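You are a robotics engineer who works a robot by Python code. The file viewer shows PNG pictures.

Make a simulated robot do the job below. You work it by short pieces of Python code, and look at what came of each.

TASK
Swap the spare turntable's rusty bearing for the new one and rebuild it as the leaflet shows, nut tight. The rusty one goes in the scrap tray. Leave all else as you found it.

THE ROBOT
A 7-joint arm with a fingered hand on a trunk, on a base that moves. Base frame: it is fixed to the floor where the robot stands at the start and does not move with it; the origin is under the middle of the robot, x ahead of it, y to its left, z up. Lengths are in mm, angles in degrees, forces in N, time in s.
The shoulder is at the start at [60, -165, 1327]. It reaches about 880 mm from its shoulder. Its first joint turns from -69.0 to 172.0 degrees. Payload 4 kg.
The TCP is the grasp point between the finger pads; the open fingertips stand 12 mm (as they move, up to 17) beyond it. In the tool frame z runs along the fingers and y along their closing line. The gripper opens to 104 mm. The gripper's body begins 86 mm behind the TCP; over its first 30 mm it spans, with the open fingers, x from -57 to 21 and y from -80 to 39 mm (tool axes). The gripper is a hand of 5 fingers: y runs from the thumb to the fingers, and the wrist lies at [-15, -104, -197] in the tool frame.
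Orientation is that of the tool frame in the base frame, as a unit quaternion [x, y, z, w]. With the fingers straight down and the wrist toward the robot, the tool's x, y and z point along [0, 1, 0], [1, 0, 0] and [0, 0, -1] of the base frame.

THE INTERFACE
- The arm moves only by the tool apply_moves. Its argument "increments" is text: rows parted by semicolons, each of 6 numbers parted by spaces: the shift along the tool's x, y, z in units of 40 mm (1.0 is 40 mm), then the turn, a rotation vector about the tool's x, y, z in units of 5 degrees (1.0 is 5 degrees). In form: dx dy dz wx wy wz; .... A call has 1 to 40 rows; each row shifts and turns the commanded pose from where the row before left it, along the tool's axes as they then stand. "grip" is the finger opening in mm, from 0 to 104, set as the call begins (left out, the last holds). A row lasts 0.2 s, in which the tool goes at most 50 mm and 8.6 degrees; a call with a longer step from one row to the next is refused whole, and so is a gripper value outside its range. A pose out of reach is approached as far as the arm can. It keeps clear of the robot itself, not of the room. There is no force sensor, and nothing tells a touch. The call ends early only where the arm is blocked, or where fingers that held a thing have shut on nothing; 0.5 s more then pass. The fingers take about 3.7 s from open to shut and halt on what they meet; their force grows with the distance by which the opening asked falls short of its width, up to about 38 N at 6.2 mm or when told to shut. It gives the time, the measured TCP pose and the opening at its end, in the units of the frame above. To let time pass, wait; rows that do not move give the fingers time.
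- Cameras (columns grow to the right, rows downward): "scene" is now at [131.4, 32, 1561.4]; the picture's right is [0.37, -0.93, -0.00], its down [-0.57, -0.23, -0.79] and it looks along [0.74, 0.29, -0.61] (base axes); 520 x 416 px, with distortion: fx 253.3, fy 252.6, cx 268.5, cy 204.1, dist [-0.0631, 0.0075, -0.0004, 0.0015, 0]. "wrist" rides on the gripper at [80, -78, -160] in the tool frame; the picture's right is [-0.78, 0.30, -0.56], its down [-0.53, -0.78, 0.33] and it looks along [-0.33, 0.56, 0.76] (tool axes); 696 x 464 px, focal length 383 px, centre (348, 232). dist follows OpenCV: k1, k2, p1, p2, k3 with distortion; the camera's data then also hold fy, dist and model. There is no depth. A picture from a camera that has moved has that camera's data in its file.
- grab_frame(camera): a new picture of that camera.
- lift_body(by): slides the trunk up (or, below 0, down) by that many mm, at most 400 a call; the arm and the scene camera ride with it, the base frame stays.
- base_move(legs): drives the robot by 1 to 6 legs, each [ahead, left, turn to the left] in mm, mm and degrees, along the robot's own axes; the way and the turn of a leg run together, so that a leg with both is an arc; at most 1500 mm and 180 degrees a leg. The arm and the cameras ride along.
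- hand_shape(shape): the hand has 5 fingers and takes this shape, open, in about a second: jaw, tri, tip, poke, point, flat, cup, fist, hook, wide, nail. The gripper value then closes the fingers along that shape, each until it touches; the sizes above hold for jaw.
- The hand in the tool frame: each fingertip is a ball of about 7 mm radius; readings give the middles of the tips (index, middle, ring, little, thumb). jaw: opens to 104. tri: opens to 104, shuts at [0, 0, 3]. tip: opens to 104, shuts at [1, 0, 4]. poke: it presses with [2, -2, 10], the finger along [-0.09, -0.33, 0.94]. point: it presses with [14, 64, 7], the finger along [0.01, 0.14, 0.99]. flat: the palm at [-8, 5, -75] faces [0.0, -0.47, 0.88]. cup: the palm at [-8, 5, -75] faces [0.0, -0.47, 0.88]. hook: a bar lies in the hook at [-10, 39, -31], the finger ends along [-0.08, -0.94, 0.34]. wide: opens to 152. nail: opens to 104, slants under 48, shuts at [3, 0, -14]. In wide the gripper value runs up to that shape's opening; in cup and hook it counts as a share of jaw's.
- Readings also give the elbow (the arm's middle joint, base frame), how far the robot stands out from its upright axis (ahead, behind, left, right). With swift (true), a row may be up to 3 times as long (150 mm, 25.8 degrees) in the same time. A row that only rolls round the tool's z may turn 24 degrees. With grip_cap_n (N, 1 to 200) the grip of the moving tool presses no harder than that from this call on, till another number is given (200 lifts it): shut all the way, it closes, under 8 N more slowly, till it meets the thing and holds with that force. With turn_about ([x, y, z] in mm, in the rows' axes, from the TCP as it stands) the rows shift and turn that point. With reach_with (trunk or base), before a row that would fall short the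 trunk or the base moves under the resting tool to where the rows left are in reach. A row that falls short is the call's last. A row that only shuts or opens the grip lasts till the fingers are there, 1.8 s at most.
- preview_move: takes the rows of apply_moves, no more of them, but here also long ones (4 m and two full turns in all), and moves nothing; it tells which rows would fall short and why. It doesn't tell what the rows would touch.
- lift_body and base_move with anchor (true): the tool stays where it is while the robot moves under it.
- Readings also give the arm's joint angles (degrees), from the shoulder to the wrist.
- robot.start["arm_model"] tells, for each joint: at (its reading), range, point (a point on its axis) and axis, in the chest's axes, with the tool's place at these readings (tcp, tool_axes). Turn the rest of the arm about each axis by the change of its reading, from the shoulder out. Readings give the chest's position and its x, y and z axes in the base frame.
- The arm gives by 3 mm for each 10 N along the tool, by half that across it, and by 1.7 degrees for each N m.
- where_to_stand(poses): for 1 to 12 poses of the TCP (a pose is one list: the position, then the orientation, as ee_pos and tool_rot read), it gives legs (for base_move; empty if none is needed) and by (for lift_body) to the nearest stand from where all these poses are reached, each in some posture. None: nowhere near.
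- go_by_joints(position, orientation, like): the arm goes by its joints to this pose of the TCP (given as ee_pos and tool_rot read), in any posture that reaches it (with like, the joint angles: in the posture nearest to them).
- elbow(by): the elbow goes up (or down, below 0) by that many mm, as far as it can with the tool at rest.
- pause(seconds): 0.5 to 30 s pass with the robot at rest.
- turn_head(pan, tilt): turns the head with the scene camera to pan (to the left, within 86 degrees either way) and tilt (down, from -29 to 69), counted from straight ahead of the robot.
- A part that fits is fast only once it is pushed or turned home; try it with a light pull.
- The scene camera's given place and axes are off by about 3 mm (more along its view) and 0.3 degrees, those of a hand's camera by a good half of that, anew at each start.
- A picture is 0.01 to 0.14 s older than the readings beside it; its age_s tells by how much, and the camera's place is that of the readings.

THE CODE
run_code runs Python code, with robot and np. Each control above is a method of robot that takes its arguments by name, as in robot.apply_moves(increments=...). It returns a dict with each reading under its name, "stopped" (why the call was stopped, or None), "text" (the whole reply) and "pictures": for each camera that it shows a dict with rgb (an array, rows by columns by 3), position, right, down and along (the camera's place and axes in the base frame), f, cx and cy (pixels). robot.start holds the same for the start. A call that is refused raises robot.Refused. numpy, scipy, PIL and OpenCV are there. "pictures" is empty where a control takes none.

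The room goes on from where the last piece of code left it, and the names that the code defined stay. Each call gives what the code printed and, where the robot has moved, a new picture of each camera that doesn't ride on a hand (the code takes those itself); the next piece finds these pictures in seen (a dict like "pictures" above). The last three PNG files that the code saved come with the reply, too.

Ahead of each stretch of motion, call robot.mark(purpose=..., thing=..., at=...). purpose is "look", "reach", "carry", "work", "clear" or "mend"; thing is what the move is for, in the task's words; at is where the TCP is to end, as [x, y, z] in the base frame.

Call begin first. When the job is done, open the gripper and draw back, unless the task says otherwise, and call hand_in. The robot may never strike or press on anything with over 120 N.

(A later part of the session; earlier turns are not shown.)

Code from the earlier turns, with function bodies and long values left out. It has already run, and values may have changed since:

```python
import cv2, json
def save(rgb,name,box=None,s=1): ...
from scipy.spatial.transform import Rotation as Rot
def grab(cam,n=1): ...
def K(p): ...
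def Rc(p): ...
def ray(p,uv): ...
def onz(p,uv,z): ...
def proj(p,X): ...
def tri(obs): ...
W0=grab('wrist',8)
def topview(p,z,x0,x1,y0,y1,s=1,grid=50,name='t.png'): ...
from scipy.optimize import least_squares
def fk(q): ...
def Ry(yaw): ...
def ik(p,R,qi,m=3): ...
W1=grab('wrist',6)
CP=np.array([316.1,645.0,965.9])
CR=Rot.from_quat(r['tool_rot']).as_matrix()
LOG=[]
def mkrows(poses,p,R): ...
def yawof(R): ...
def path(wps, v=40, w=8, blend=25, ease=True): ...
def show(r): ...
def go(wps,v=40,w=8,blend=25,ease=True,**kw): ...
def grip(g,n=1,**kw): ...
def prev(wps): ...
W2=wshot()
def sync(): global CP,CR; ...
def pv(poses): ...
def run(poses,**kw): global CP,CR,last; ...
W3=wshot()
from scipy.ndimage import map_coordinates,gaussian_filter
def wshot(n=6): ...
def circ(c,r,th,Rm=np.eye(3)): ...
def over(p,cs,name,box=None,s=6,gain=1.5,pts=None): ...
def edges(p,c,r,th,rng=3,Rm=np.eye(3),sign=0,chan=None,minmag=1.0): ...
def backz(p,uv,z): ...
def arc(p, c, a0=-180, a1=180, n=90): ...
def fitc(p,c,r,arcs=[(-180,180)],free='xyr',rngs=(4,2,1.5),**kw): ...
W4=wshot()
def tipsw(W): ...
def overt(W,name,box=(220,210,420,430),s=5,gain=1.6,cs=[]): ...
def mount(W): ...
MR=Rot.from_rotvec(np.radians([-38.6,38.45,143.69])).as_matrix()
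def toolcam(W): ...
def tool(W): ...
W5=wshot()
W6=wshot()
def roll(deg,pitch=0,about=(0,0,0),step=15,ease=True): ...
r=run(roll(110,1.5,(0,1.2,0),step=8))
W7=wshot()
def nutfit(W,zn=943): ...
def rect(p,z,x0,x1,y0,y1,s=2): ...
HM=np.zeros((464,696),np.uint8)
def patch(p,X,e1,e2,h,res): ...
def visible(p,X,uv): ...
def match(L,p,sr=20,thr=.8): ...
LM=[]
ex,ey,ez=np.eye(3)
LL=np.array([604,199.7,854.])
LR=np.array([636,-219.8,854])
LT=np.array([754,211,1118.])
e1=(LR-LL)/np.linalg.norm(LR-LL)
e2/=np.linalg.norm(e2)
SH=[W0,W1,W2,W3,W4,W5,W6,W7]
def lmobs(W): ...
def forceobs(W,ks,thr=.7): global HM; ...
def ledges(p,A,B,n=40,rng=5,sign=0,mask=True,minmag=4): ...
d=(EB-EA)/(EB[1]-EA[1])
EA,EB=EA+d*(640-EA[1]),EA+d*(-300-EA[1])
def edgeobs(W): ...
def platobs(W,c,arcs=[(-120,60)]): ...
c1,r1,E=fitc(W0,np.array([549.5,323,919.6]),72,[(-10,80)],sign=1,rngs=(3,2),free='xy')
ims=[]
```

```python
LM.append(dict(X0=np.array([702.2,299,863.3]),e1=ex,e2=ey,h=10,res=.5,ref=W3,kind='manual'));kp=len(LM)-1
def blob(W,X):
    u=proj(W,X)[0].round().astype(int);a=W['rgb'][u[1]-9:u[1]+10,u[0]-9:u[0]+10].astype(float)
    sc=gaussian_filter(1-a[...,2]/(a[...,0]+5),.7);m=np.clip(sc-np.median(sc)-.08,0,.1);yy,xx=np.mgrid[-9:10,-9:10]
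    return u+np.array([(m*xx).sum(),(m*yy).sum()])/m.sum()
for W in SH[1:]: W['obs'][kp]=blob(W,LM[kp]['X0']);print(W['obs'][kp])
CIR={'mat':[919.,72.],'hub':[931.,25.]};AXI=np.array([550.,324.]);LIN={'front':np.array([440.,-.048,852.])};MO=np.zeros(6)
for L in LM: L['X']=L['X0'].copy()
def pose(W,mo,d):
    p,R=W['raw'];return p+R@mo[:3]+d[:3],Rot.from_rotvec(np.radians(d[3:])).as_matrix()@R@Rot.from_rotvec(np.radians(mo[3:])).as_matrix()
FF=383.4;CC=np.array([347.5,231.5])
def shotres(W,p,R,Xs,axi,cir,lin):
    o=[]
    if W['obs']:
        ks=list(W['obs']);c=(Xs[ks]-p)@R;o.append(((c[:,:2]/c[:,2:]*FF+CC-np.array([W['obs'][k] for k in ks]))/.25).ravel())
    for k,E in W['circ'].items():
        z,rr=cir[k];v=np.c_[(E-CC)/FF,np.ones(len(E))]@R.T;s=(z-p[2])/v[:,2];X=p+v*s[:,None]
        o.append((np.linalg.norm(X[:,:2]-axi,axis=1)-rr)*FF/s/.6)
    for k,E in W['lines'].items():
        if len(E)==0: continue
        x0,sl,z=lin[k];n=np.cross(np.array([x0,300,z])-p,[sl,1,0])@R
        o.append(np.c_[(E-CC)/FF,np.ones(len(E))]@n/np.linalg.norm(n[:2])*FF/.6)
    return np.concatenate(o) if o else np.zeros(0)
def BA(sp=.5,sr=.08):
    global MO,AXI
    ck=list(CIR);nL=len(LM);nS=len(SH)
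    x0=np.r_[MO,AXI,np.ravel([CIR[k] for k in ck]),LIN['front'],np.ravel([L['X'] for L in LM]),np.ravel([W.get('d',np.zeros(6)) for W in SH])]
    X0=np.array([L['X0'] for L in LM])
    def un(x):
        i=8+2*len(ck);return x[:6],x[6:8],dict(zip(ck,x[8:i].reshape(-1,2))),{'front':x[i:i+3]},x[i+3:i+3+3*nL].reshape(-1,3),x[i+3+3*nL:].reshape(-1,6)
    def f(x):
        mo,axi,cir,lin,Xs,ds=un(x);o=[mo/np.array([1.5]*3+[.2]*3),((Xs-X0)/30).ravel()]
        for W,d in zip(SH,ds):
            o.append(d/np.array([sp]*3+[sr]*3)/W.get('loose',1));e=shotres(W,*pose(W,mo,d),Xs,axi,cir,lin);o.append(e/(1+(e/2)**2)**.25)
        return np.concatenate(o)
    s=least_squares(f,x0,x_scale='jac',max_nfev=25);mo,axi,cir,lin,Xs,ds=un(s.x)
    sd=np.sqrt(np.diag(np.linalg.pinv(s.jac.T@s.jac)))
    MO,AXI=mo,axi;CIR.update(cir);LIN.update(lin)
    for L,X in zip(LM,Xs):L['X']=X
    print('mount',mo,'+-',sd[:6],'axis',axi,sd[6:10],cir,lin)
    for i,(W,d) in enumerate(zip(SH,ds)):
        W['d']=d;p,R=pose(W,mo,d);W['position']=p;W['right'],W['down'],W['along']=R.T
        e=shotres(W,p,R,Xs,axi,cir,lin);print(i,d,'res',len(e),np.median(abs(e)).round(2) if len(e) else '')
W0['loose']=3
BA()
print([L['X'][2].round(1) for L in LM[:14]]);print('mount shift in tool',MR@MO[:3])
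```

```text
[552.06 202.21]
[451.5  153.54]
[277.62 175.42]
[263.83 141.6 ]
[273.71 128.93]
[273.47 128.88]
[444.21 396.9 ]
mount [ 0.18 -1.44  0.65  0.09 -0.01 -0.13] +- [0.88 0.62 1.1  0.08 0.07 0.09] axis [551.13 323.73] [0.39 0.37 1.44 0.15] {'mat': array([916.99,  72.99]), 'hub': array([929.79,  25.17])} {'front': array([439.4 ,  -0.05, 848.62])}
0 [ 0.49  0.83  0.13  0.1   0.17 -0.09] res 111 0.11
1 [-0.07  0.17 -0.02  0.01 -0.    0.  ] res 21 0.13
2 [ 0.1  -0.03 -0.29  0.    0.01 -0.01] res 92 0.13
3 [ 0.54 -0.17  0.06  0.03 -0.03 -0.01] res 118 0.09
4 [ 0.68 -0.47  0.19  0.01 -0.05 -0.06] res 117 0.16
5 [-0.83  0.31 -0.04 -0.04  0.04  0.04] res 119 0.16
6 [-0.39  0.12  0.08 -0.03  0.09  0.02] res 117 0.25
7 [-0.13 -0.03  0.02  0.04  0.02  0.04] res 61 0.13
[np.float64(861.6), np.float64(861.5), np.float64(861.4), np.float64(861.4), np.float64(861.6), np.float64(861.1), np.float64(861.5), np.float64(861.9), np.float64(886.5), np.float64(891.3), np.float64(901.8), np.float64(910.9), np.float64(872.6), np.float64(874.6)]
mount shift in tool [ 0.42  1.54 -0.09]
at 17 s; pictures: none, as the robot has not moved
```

```python
MP=np.mean([(W['raw'][0]-W['ee'])@W['R'] for W in SH],0)+MR@MO[:3];MRraw=MR.copy();MR=MR@Rot.from_rotvec(np.radians(MO[3:])).as_matrix();print(MP)
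def setpose(W,d):
    W['d']=d;p,R=pose(W,MO,d);W['position']=p;W['right'],W['down'],W['along']=R.T
def loc(W,sp=.5,sr=.07):
    Xs=np.array([L['X'] for L in LM])
    def f(d):
        e=shotres(W,*pose(W,MO,d),Xs,AXI,CIR,LIN);return np.r_[d/np.array([sp]*3+[sr]*3),e/(1+(e/2)**2)**.25]
    s=least_squares(f,np.zeros(6));setpose(W,s.x);t,R=tool(W)
    print('loc d',s.x,'n',len(W['obs']),len(W['lines']['front']),'res %.2f'%(np.median(abs(s.fun[6:])) if len(s.fun)>6 else 0),'| tool',t,'dev',t-W['CP'],'tilt',np.degrees(R[:2,2]),'yaw %.1f'%yawof(R))
def shot(n=6):
    W=wshot(n);W['raw']=(np.array(W['position']),Rot.from_matrix(Rc(W)).as_matrix());W['circ']={};setpose(W,np.zeros(6));lmobs(W);edgeobs(W);loc(W);return W
for W in SH[2:]:loc(W)
def platobs(W,arcs=[(-120,60)]):
    c1,r1,E=fitc(W,np.r_[AXI,CIR['mat'][0]],73,arcs,sign=1,rngs=(6,3,2));W['circ']['mat']=E[::2]
robot.mark(purpose='work',thing='nut (unscrew, fresh grip)',at=[551,324,941])
r=grip(44)
W8=shot();forceobs(W8,[5]);W8['obs'][kp]=blob(W8,LM[kp]['X']);platobs(W8);loc(W8)
def nutz(W,z0=941,arcs=[(130,250)]):
    return fitc(W,np.r_[AXI,z0],17.5,arcs,chan=(1,0,-1),sign=-1,free='z',rngs=(5,3,2))[0][2]
for W in (W3,W4,W5,W8): nutz(W);fitc(W,np.r_[AXI,932],17.5,[(-50,40)],chan=(1,0,-1),sign=-1,free='z')
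overt(W8,'b.png',box=(240,200,440,400),cs=[(np.r_[AXI,941],17.5)])
```

```text
[  80.61  -75.78 -160.93]
loc d [ 0.1  -0.03 -0.29  0.    0.01 -0.01] n 42 8 res 0.14 | tool [ 372.11  550.16 1013.29] dev [ 0.61 -0.04  0.39] tilt [-0.11  0.04] yaw -13.1
loc d [ 0.54 -0.17  0.06  0.03 -0.03 -0.01] n 37 0 res 0.09 | tool [ 548.44  317.31 1004.74] dev [-1.85 -2.99 -0.26] tilt [-0.12 -0.01] yaw -20.4
loc d [ 0.69 -0.47  0.2   0.01 -0.05 -0.06] n 38 0 res 0.16 | tool [551.13 324.7  960.91] dev [-0.46 -3.4  -1.19] tilt [-0.15  0.32] yaw -35.3
loc d [-0.84  0.31 -0.04 -0.04  0.04  0.04] n 38 0 res 0.16 | tool [549.95 325.82 942.88] dev [-1.04 -2.38 -1.72] tilt [-0.17  0.25] yaw -35.3
loc d [-0.4   0.11  0.06 -0.04  0.09  0.02] n 38 0 res 0.25 | tool [550.08 325.44 943.2 ] dev [-0.91 -2.76 -1.4 ] tilt [-0.2  0.3] yaw -35.2
loc d [-0.14 -0.01  0.02  0.03  0.02  0.04] n 2 17 res 0.12 | tool [546.51 322.55 943.61] dev [-5.16 -3.81 -1.45] tilt [-0.14  0.38] yaw 75.0
t 18.0 pos [550.5, 322.9, 945.3] yaw 74.9 dev [-1.16 -3.45  0.24] [ 0.34 -0.04 -0.06] open 45.0 q [23.9, 40.8, -31.7, 104.1, 71.8, -73.3, -42.4]  
tips [[7.8, 29.1, 3.4], [-8.4, 29.1, 3.7], [-25.1, -6.8, -58.4], [-35.6, -8.6, -61.9], [-0.4, -30.9, 2.9]]
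loc d [-0.43 -0.02  0.02 -0.    0.04  0.04] n 0 16 res 0.07 | tool [549.85 322.87 944.91] dev [-1.81 -3.49 -0.15] tilt [-0.    0.24] yaw 74.9
[5]
fit [551.51 324.35 916.99  73.25] n 56 med res 0.05
loc d [-0.35 -0.38 -0.63 -0.01  0.07  0.03] n 2 16 res 0.18 | tool [549.86 322.47 944.2 ] dev [-1.8  -3.89 -0.85] tilt [-0.03  0.23] yaw 74.9
fit [551.13 323.73 940.72  17.5 ] n 40 med res 0.03
fit [551.13 323.73 931.48  17.5 ] n 30 med res 0.06
fit [551.13 323.73 941.12  17.5 ] n 40 med res 0.07
fit [551.13 323.73 931.71  17.5 ] n 30 med res 0.07
fit [551.13 323.73 941.2   17.5 ] n 40 med res 0.06
fit [551.13 323.73 931.86  17.5 ] n 30 med res 0.05
fit [551.13 323.73 941.62  17.5 ] n 40 med res 0.20
fit [551.13 323.73 932.49  17.5 ] n 30 med res 0.17
at 18 s; pictures: scene, b.png
```

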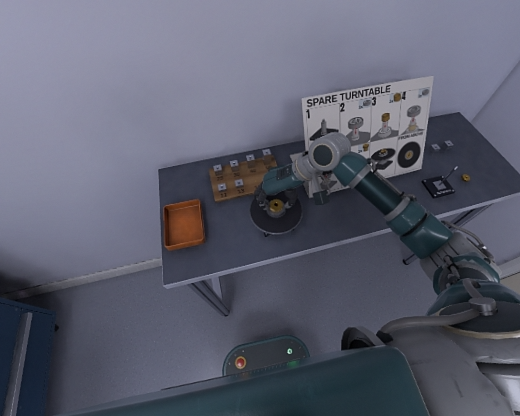

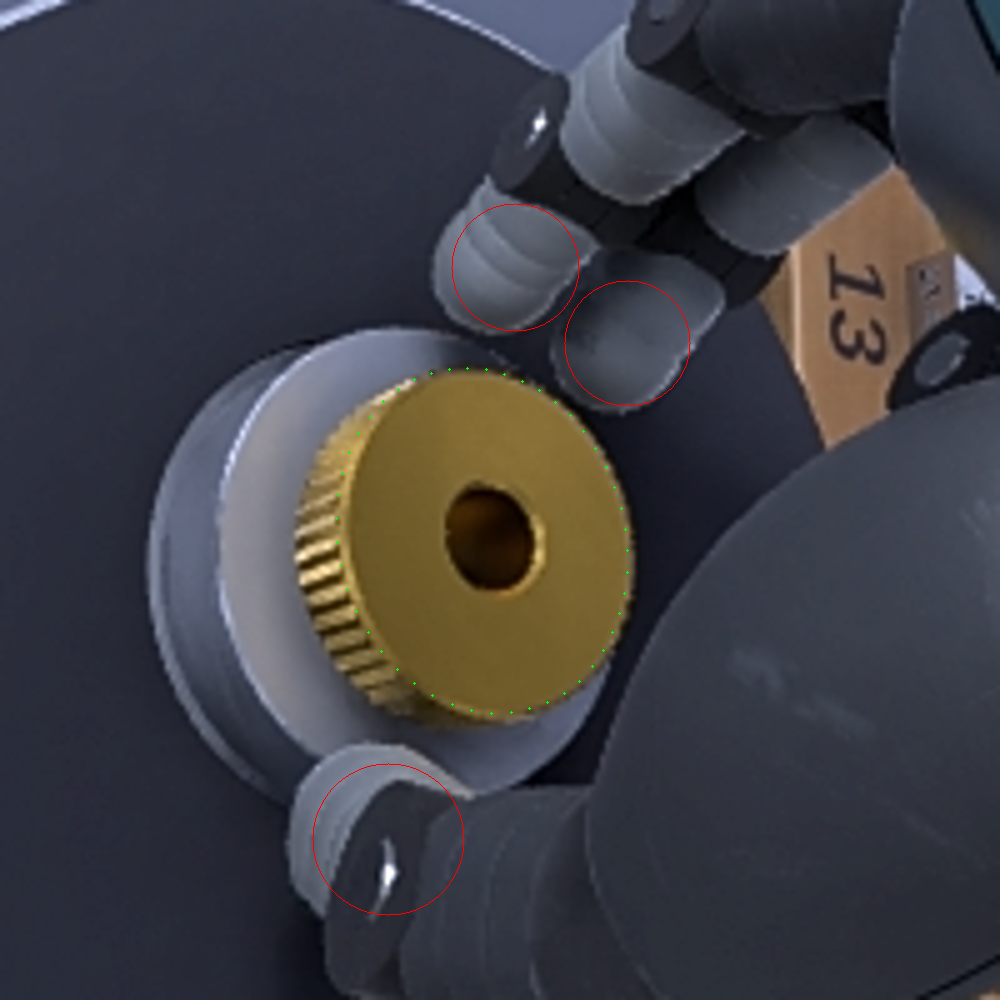

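```python
def face(W,z,h=22,s=10,ch=(.5,.5,0),g=25,c=None):
    c=AXI if c is None else c
    i=rect(W,z,c[0]-h,c[0]+h+.01,c[1]-h,c[1]+h+.01,s).astype(np.float32)@np.array(ch,np.float32)
    return np.clip((cv2.GaussianBlur(i,(0,0),4)-cv2.GaussianBlur(i,(0,0),12))*g*3+128,0,255)
save(np.vstack([np.hstack([face(W,941) for W in (W3,W4,W5)]),np.hstack([face(W,941.5) for W in (W6,W7,W8)])]),'a.png')
def unroll(W,r,z0,z1,c=None,s=4):
    c=AXI if c is None else c
    th=np.radians(np.arange(0,360,1/s));zs=np.arange(z1,z0,-.1);T,Z=np.meshgrid(th,zs)
    uv=proj(W,np.c_[c[0]+r*np.cos(T).ravel(),c[1]+r*np.sin(T).ravel(),Z.ravel()]).reshape(T.shape+(2,)).astype(np.float32)
    return cv2.remap(np.ascontiguousarray(W['rgb']),uv[...,0],uv[...,1],cv2.INTER_CUBIC)
save(np.clip(np.vstack([unroll(W,17.5,929,944) for W in (W3,W4,W5,W6,W7,W8)])*1.6,0,255),'b.png')
```

```text
at 18 s; pictures: a.png, b.png
```

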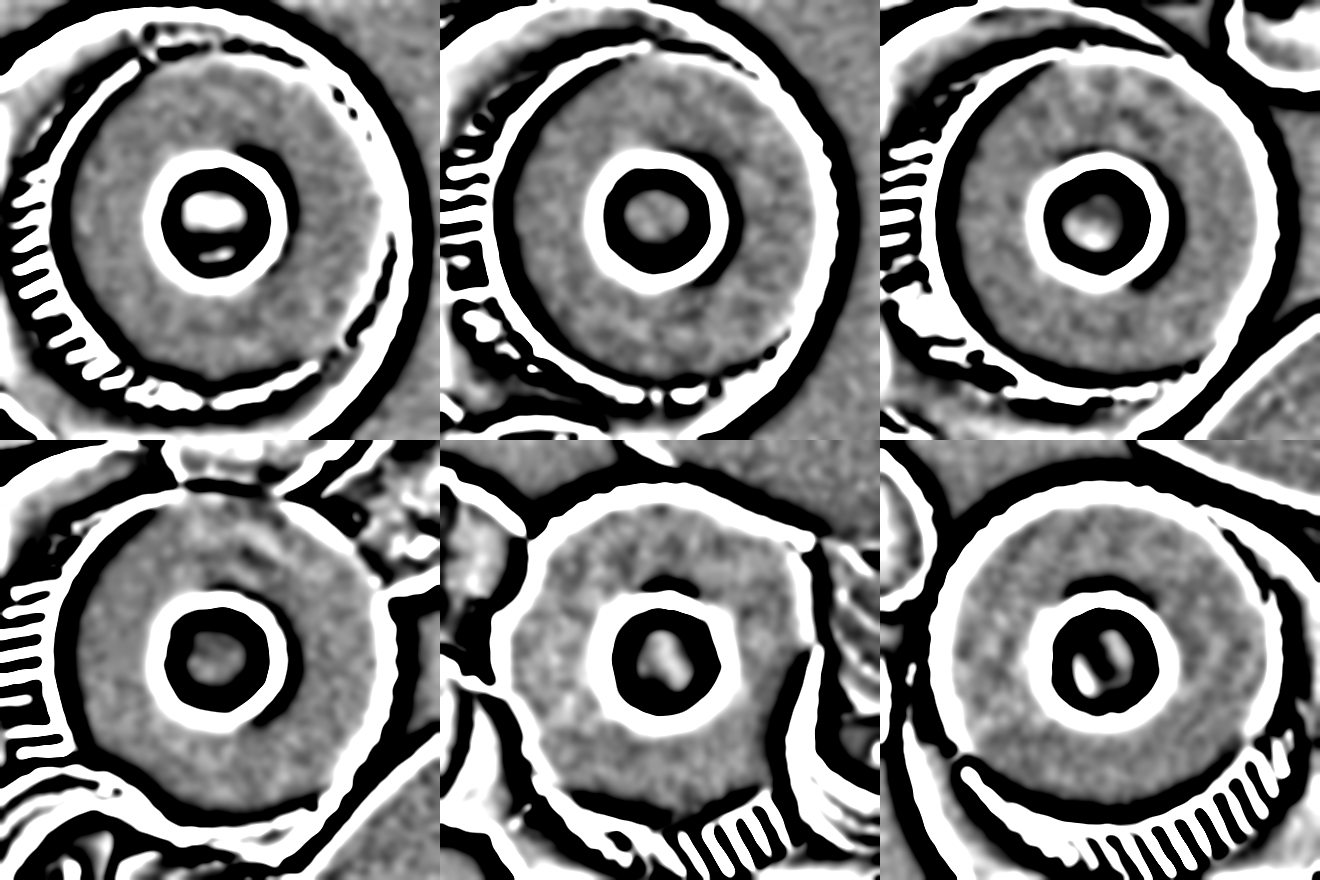

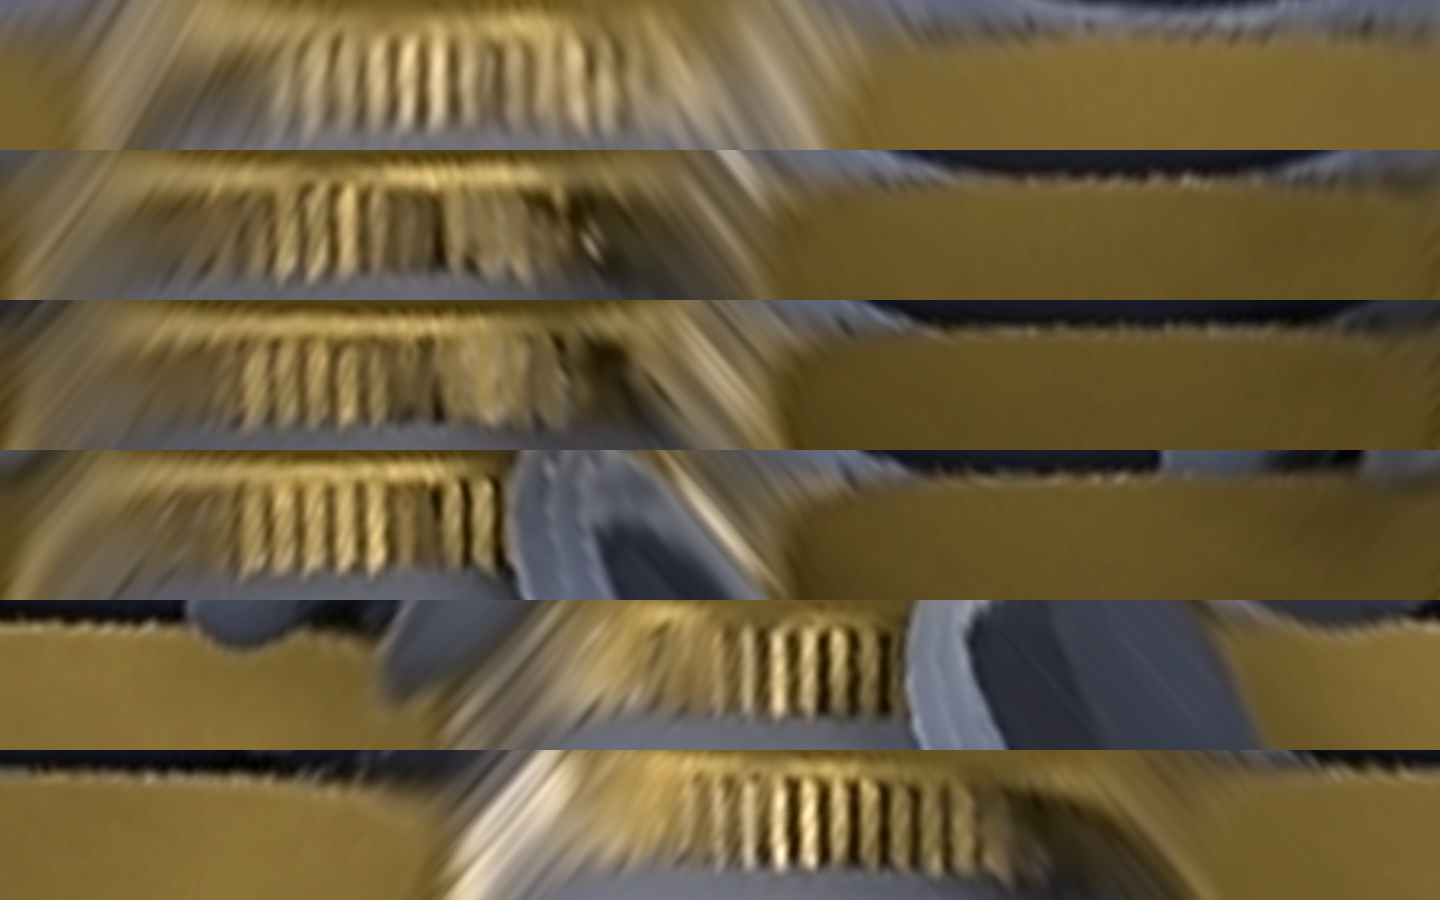

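```python
CP=CP+[-1.3,-3.1,-.9];CR=Rot.from_rotvec(np.radians([.27,.1,-.2])).as_matrix()@CR
def spin(p,yaw,step=20):
    d=yaw-yawof(CR);n=int(np.ceil(abs(d)/step));wt=np.r_[.5,np.ones(n-1),.5];s=np.cumsum(wt)/wt.sum()
    e=Rot.from_matrix(CR@Ry(yawof(CR)).T).as_rotvec();y0=yawof(CR)
    return [(CP+(np.array(p)-CP)*t,Rot.from_rotvec(e*(1-t)).as_matrix()@Ry(y0+d*t)) for t in s]
def back(p,yaw):
    # a first short row takes the shift, the rest only roll
    y0=yawof(CR);sg=np.sign(yaw-y0);y1=y0+sg*8;n=int(np.ceil((abs(yaw-y1)-8)/22))
    return [(np.array(p,float),Ry(y)) for y in list(np.linspace(y1,yaw-sg*8,n+1))+[yaw]]
robot.mark(purpose='work',thing='nut (unscrew)',at=[551,324,942])
r=run(back(np.r_[AXI,942.0],-35))
W9=shot();platobs(W9);loc(W9);nutz(W9);fitc(W9,np.r_[AXI,932],17.5,[(-50,40)],chan=(1,0,-1),sign=-1,free='z')
overt(W9,'a.png',box=(240,200,440,400),cs=[(np.r_[AXI,941],17.5)])
```

```text
t 19.9 pos [551.3, 322.6, 941.8] yaw -35.3 dev [ 0.17 -1.13 -0.2 ] [ 0.11 -0.2  -0.33] open 44.8 q [9.3, 11.2, -27.5, 117.1, -19.0, -101.7, 56.6]  
loc d [ 1.98 -0.56  0.7   0.46 -0.18 -0.08] n 36 0 res 1.34 | tool [552.11 323.63 941.89] dev [ 0.98 -0.1  -0.11] tilt [0.31 0.4 ] yaw -35.3
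fit [552.66 324.24 916.99  73.11] n 55 med res 0.08
loc d [ 0.39 -1.24  1.25  0.53 -0.24  0.08] n 36 0 res 1.21 | tool [551.   323.21 942.32] dev [-0.13 -0.52  0.32] tilt [0.37 0.48] yaw -35.2
fit [551.13 323.73 942.34  17.5 ] n 40 med res 0.40
fit [551.13 323.73 933.09  17.5 ] n 30 med res 0.26
at 20 s; pictures: scene, a.png
```

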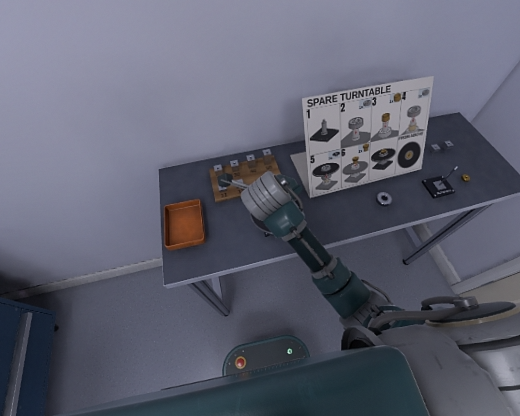

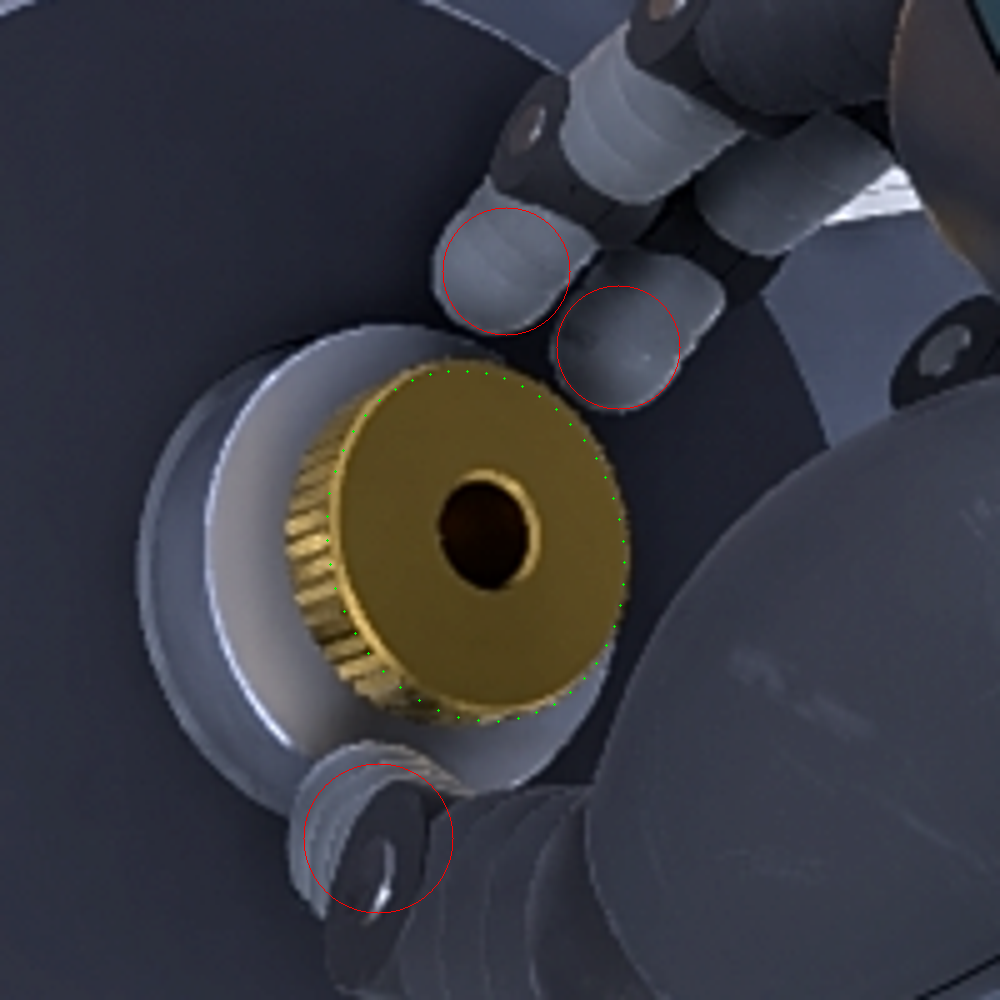

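```python
for L in LM: L['X0']=L['X'].copy()
cnt=np.zeros(len(LM))
for W in SH:
    for k in W['obs']: cnt[k]+=1
def lmobs(W):
    W['obs']={}
    for k,L in enumerate(LM):
        if L['kind']=='manual' or (k<len(cnt) and cnt[k]<2): continue
        u=match(L,W)
        if u is not None: W['obs'][k]=u
    return len(W['obs'])
setpose(W9,np.zeros(6));lmobs(W9);loc(W9);nutz(W9);fitc(W9,np.r_[AXI,932],17.5,[(-50,40)],chan=(1,0,-1),sign=-1,free='z')
t,R=tool(W9);print((np.r_[AXI,941.7]-t)@R)
r=grip(20,grip_cap_n=20)
W10=shot()
r=run(roll(120,2,(0,0,0),step=12))
W11=shot();platobs(W11);loc(W11);print(r['fingertips']);fitc(W11,np.r_[AXI,933],17.5,[(-50,10)],chan=(1,0,-1),sign=-1,free='z')
overt(W10,'a.png',box=(240,200,440,400));overt(W11,'b.png',box=(240,200,440,400))
```

```text
loc d [ 0.45 -0.28  0.42  0.19 -0.02  0.08] n 35 0 res 0.33 | tool [550.44 323.21 942.07] dev [-0.69 -0.52  0.07] tilt [0.15 0.14] yaw -35.2
fit [551.13 323.73 942.03  17.5 ] n 40 med res 0.07
fit [551.13 323.73 932.67  17.5 ] n 30 med res 0.08
[0.82 0.26 0.37]
t 21.0 pos [550.9, 323.0, 941.5] yaw -35.1 dev [-0.23 -0.73 -0.5 ] [-0.15 -0.21 -0.13] open 32.1 q [9.4, 11.1, -27.8, 117.0, -19.3, -101.8, 56.6]  
tips [[9.1, 23.3, 2.7], [-8.8, 25.5, 4.2], [-23.3, -6.6, -60.0], [-36.1, -7.2, -65.2], [0.2, -22.7, 3.7]]
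loc d [-0.02  0.16  1.79  0.01 -0.05 -0.06] n 36 0 res 0.37 | tool [549.8  323.53 941.48] dev [-1.33 -0.2  -0.52] tilt [ 0.18 -0.2 ] yaw -35.2
t 23.8 pos [551.7, 321.8, 941.9] yaw 84.8 dev [ 0.57 -1.93 -0.77] [ 0.2  -0.7  -0.16] open 31.7 q [27.9, 41.1, -35.3, 100.5, 77.7, -75.7, -52.8]  
loc d [-0.17 -0.01  0.01 -0.    0.01 -0.  ] n 0 18 res 0.07 | tool [551.05 323.04 942.04] dev [-0.08 -0.69 -0.63] tilt [0.54 0.36] yaw 85.0
fit [553.09 322.98 916.99  75.21] n 50 med res 0.18
loc d [ 0.78  0.95 -0.38 -0.04  0.16  0.07] n 0 18 res 0.85 | tool [551.52 323.99 941.38] dev [ 0.39  0.26 -1.29] tilt [0.39 0.32] yaw 85.1
[[9.4, 21.9, 3.0], [-8.4, 24.9, 3.7], [-25.0, -3.4, -65.0], [-37.7, -4.9, -71.2], [0.9, -21.2, 1.8]]
fit [551.13 323.73 933.64  17.5 ] n 20 med res 0.06
at 24 s; pictures: scene, a.png, b.png
```

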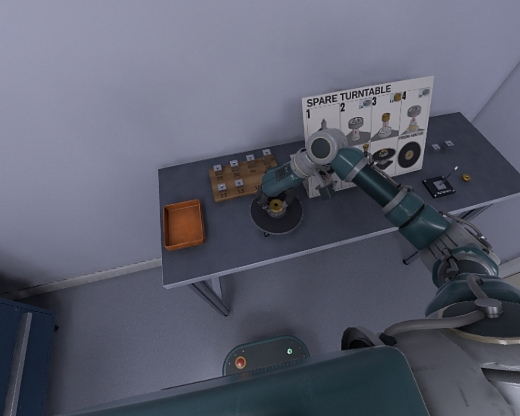

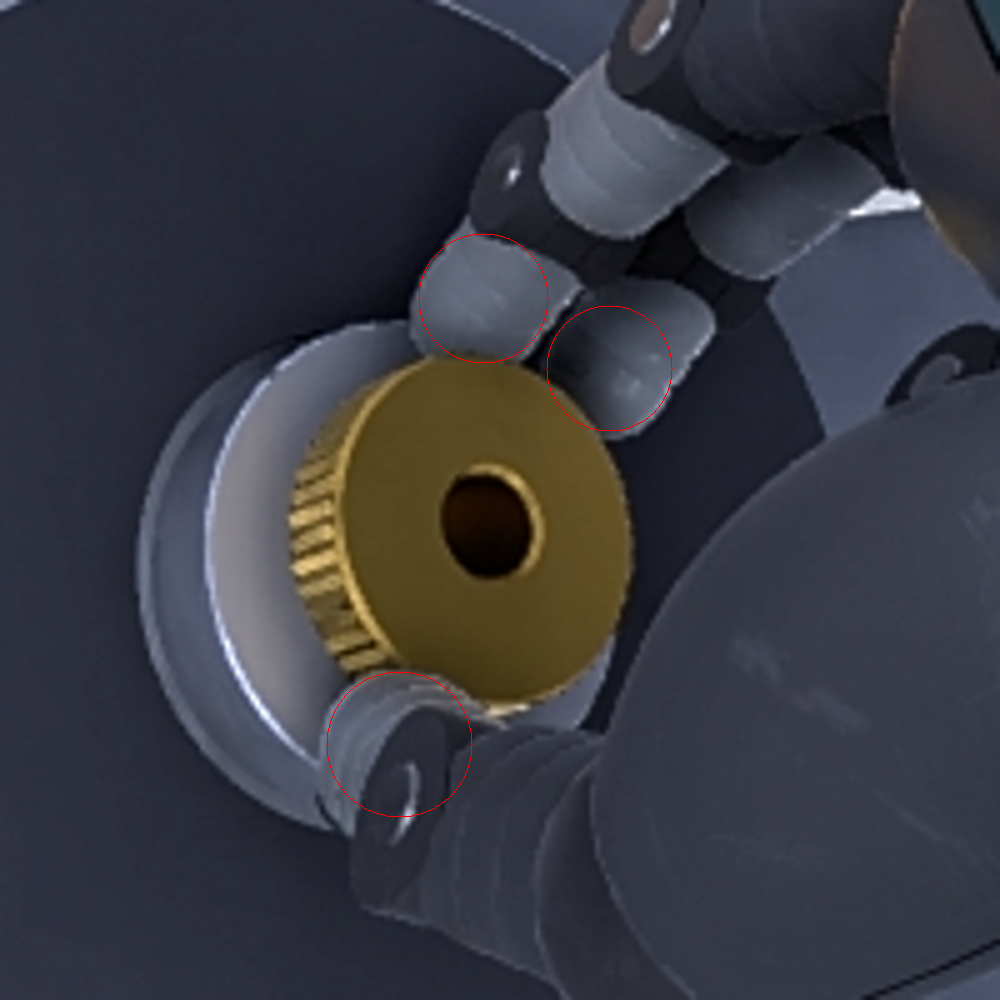

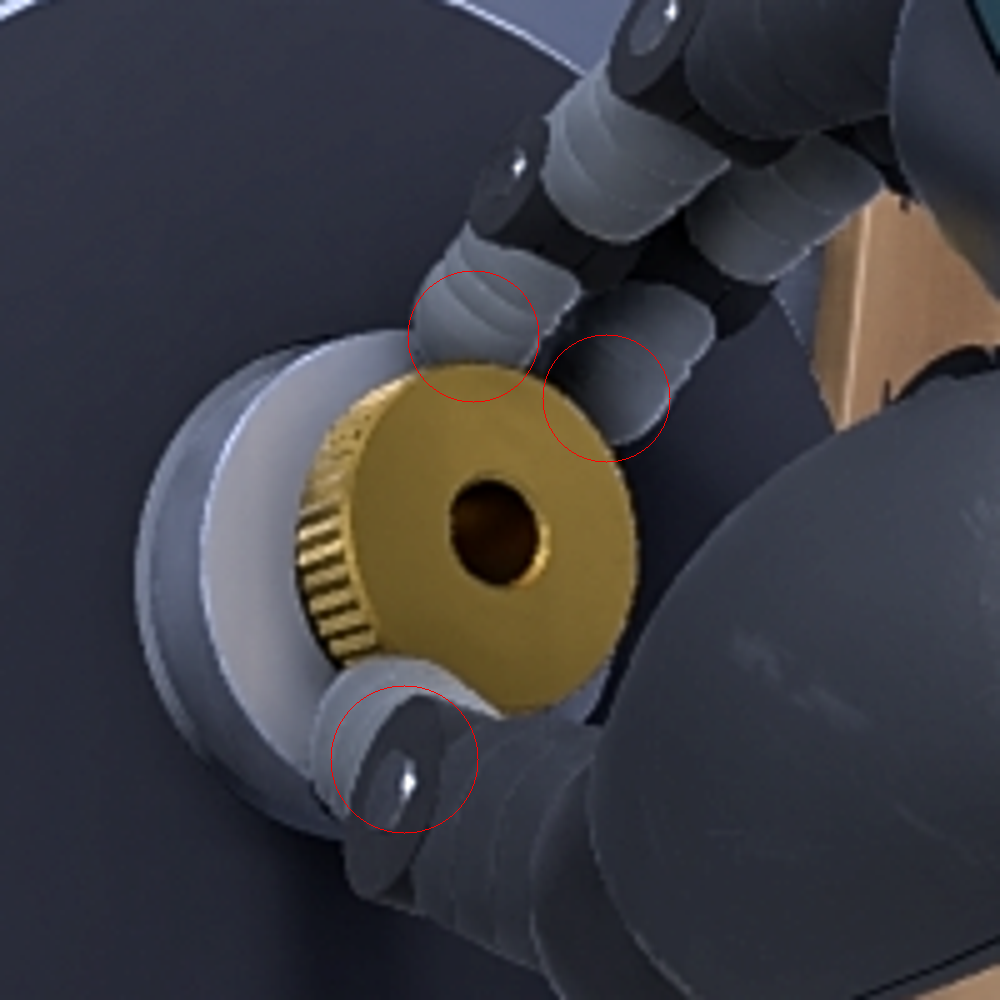

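```python
r=run(roll(115,6,(0,0.5,0),step=14))
W12=shot();platobs(W12);print(r['fingertips']);fitc(W12,np.r_[AXI,934.5],17.5,[(-50,10)],chan=(1,0,-1),sign=-1,free='z')
overt(W12,'b.png',box=(240,200,440,400));save(W12['rgb'],'w.png',s=2)
```

```text
t 26.3 pos [551.6, 323.2, 942.2] yaw 199.7 dev [-0.04 -1.2  -2.38] [-0.15  0.38 -0.3 ] open 28.7 q [73.6, 25.6, -96.3, 76.5, 98.4, -105.1, -146.5]  
loc d [ 0.05  0.   -0.04 -0.01 -0.01 -0.02] n 0 11 res 0.09 | tool [551.88 324.06 944.01] dev [ 0.24 -0.34 -0.57] tilt [-0.22 -0.11] yaw 199.6
fit [551.63 325.85 916.99  75.9 ] n 47 med res 0.12
[[8.5, 20.7, 4.1], [-9.9, 22.5, 4.6], [-25.0, -3.4, -65.0], [-37.7, -4.9, -71.2], [0.8, -23.4, 3.4]]
fit [551.13 323.73 931.47  17.5 ] n 20 med res 0.05
at 26 s; pictures: scene, b.png, w.png
```

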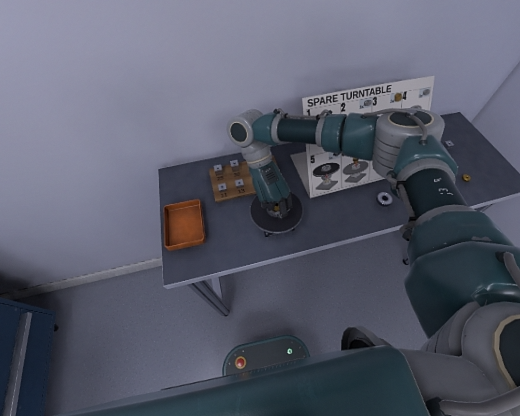

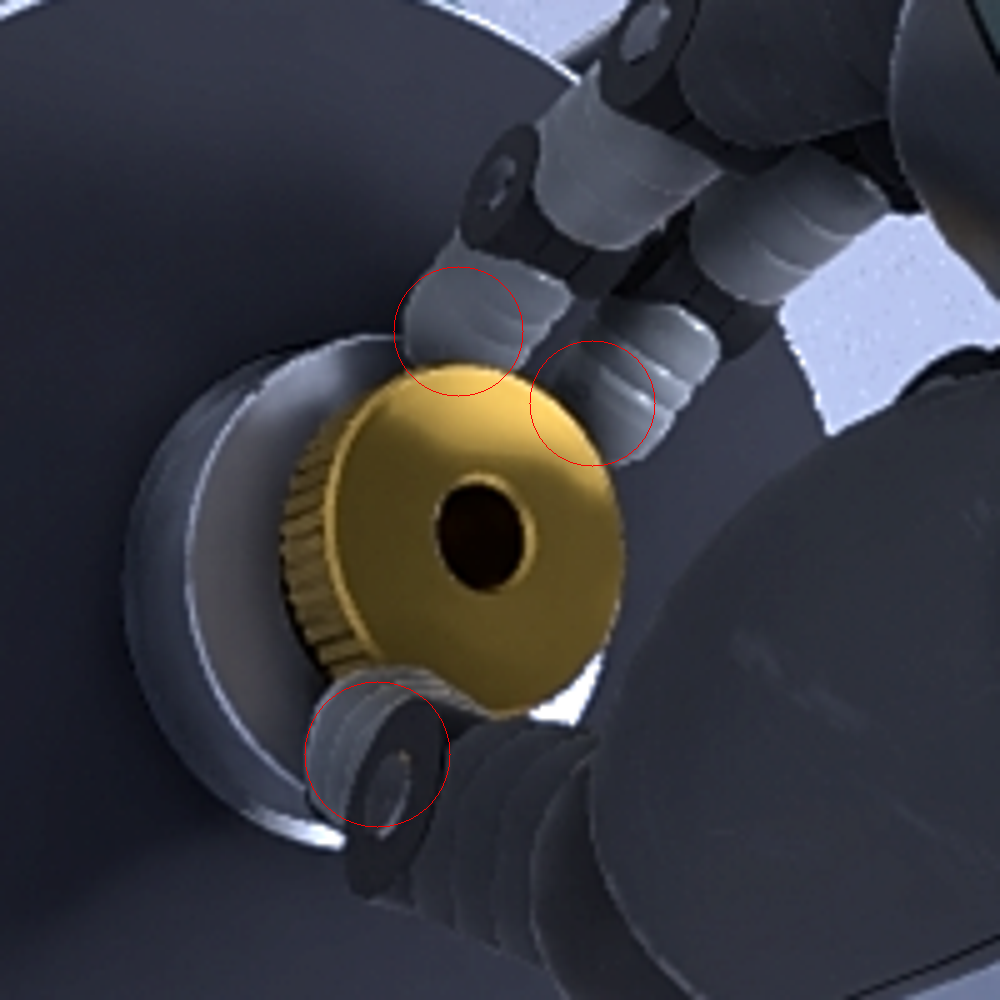

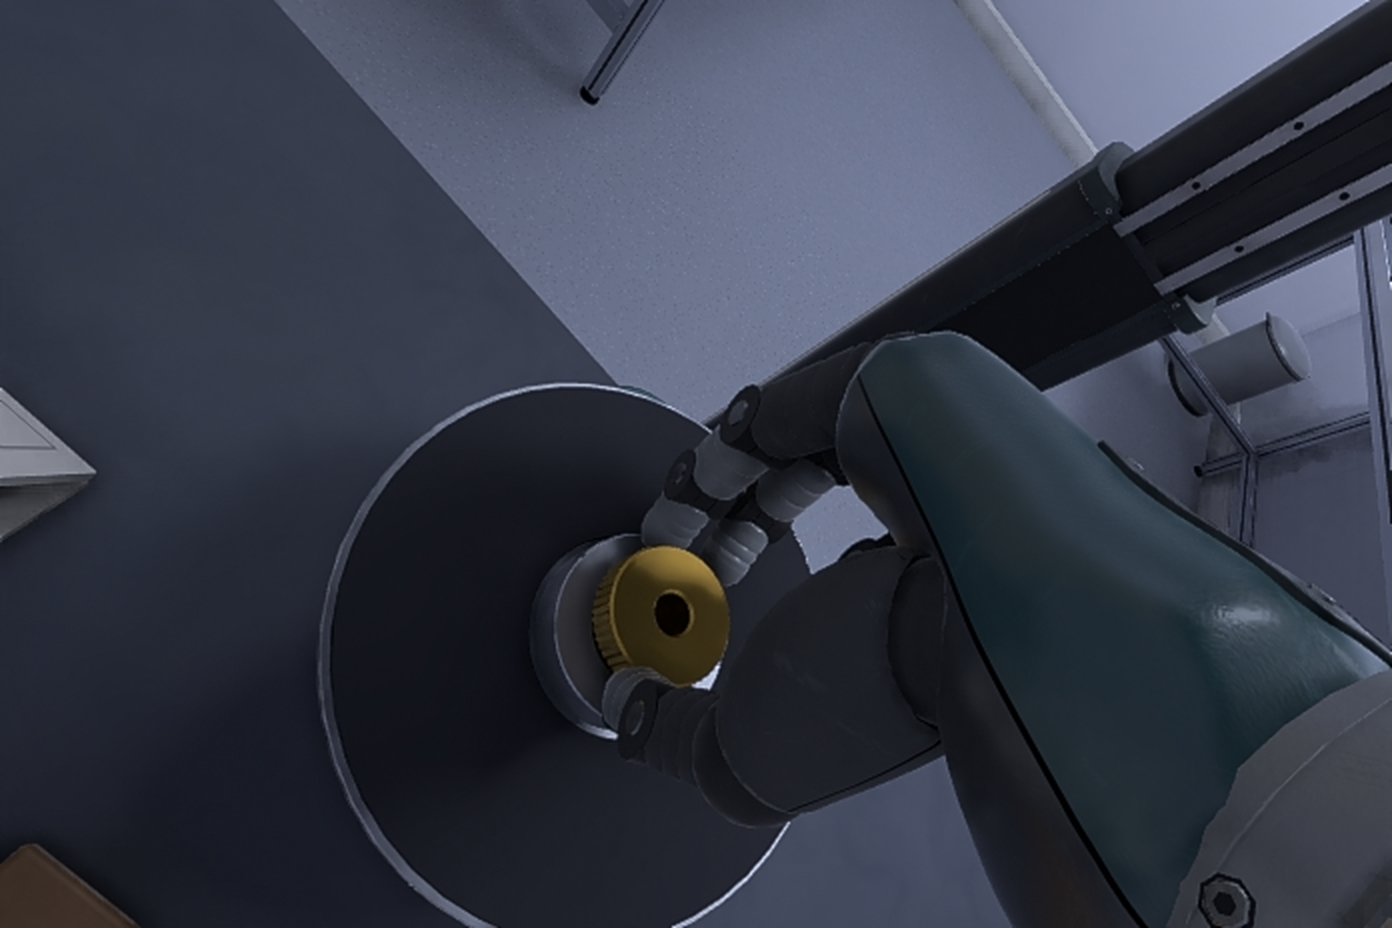

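```python
def fit3(W,c,r,arcs,rngs=(8,4,2),**kw):
    v=np.r_[c,0,0].astype(float)
    for rng in rngs:
        Rm=Rot.from_rotvec(np.radians([v[3],v[4],0])).as_matrix()
        th=np.concatenate([arc(W,v[:3],a,b,max(8,int((b-a)/3))) for a,b in arcs]);E=edges(W,v[:3],r,th,rng,Rm,**kw)
        D=np.c_[(E-CC)/FF,np.ones(len(E))]@Rc(W).T;o=W['position']
        def f(u):
            n=Rot.from_rotvec(np.radians([u[3],u[4],0])).as_matrix()[:,2];X=o+D*(((u[:3]-o)@n)/(D@n))[:,None]
            return np.linalg.norm(X-u[:3],axis=1)-r
        s=least_squares(f,v,loss='cauchy',f_scale=.15);v=s.x
    print('fit3',v,len(E),'res %.2f'%np.median(abs(s.fun)));return v[:3],Rot.from_rotvec(np.radians([v[3],v[4],0])).as_matrix(),E
for W in (W3,W5,W7,W9,W10,W11,W12):
    c,Rm,E=fit3(W,np.r_[AXI,917],73,[(-125,55)],sign=1,rngs=(4,3,2))
over(W12,[(np.r_[AXI,917],73),(np.r_[AXI,929.8],25.2),(np.r_[AXI,944],17.5)],'a.png',box=(140,170,440,464),s=4,pts=W12['circ']['mat'])
over(W11,[(np.r_[AXI,917],73),(np.r_[AXI,929.8],25.2),(np.r_[AXI,943],17.5)],'b.png',box=(140,170,440,464),s=4,pts=W11['circ']['mat'])
print(W12['f'],W11['f'],W9['f'],W3['f'])
```

```text
fit3 [551.25 323.62 916.     0.46  -0.49] 60 res 0.05
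fit3 [551.21 323.55 916.18   0.12  -0.75] 59 res 0.05
fit3 [551.27 323.97 915.86   0.58   0.19] 57 res 0.05
fit3 [551.04 323.73 916.04   0.18  -0.9 ] 56 res 0.05
fit3 [550.64 324.09 916.14  -0.02  -1.1 ] 57 res 0.05
fit3 [551.3  324.02 915.67   3.07  -0.72] 57 res 0.05
fit3 [553.1  323.27 917.09  -1.1    3.18] 56 res 0.05
a.png box (140, 170, 440, 464) s 4
b.png box (140, 170, 440, 464) s 4
383.4 383.4 383.4 383.4
at 26 s; pictures: a.png, b.png
```

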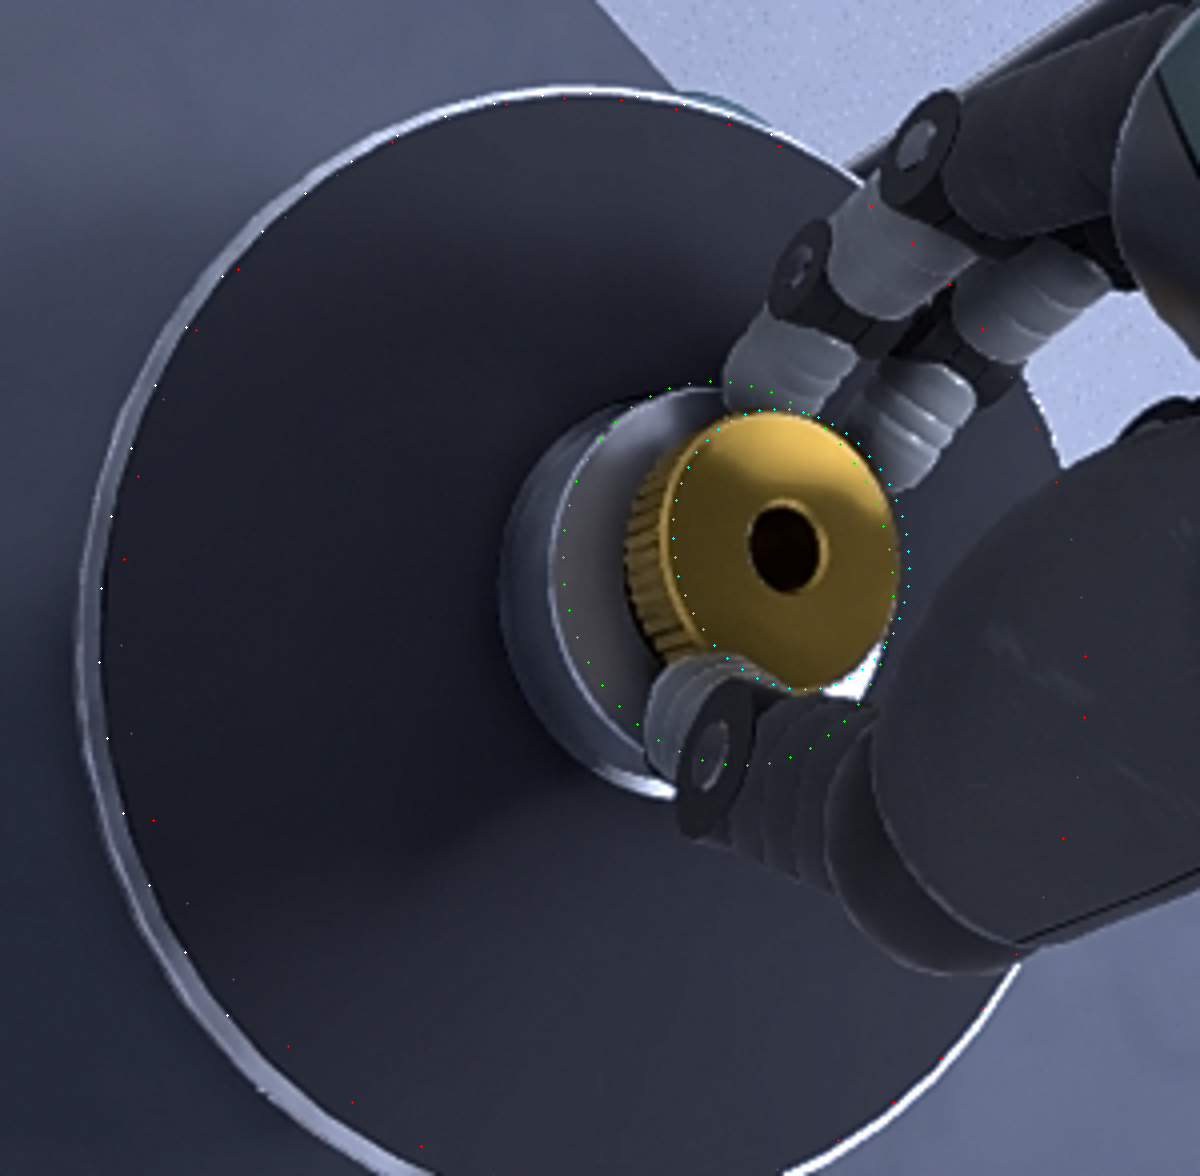

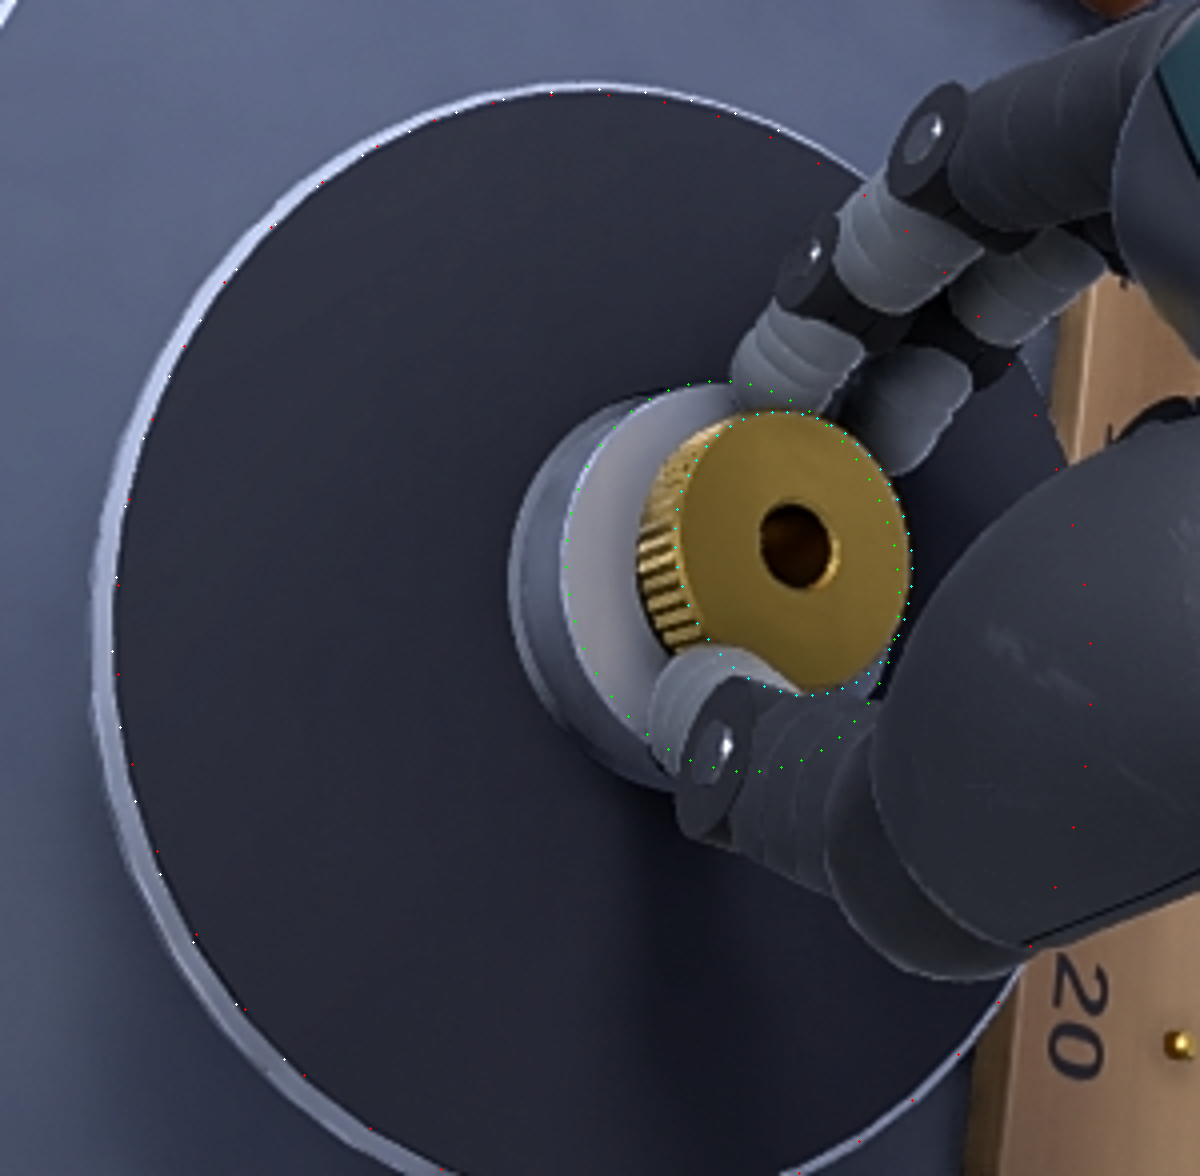

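```python
r=grip(44)
W13=shot();fit3(W13,np.r_[AXI,917],73,[(-125,55)],sign=1,rngs=(4,3,2));nutz(W13,944)
r=run(back(np.r_[AXI+[.5,.5],944.6],-35))
W14=shot();fit3(W14,np.r_[AXI,917],73,[(-125,55)],sign=1,rngs=(4,3,2));z=nutz(W14,944)
t,R=tool(W14);print((np.r_[AXI,z]-t)@R)
overt(W13,'a.png',box=(240,200,440,400),cs=[(np.r_[AXI,z],17.5)]);overt(W14,'b.png',box=(240,200,440,400),cs=[(np.r_[AXI,z],17.5)])
```

```text
t 27.8 pos [552.7, 323.1, 943.5] yaw 199.7 dev [ 1.06 -1.3  -1.08] [-0.48 -0.08 -0.3 ] open 43.5 q [73.7, 25.5, -96.3, 76.6, 98.1, -105.2, -146.3]  
tips [[8.7, 29.4, 4.0], [-9.6, 28.4, 3.6], [-25.7, -8.7, -56.4], [-36.3, -8.1, -62.0], [0.0, -29.3, 3.3]]
loc d [-0.04 -0.    0.03  0.01  0.01  0.01] n 0 11 res 0.10 | tool [551.68 323.83 944.21] dev [ 0.05 -0.56 -0.37] tilt [ 0.07 -0.42] yaw 199.8
fit3 [551.62 323.64 916.09  -1.03   0.39] 56 res 0.05
fit [551.13 323.73 942.42  17.5 ] n 40 med res 0.07
t 30.9 pos [551.8, 322.8, 944.4] yaw -35.2 dev [ 0.17 -1.43 -0.2 ] [-0.25 -0.26 -0.23] open 43.4 q [42.7, 38.0, -70.5, 117.4, 15.4, -103.9, 99.8]  
loc d [-0.69  0.14 -0.41  0.09  0.04 -0.05] n 37 0 res 0.34 | tool [550.97 322.99 945.08] dev [-0.65 -1.23  0.48] tilt [ 0.26 -0.23] yaw -35.2
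fit3 [551.51 323.46 916.3    0.27  -0.78] 57 res 0.04
fit [551.13 323.73 942.93  17.5 ] n 40 med res 0.06
[ 0.69 -0.31  2.15]
at 31 s; pictures: scene, a.png, b.png
```

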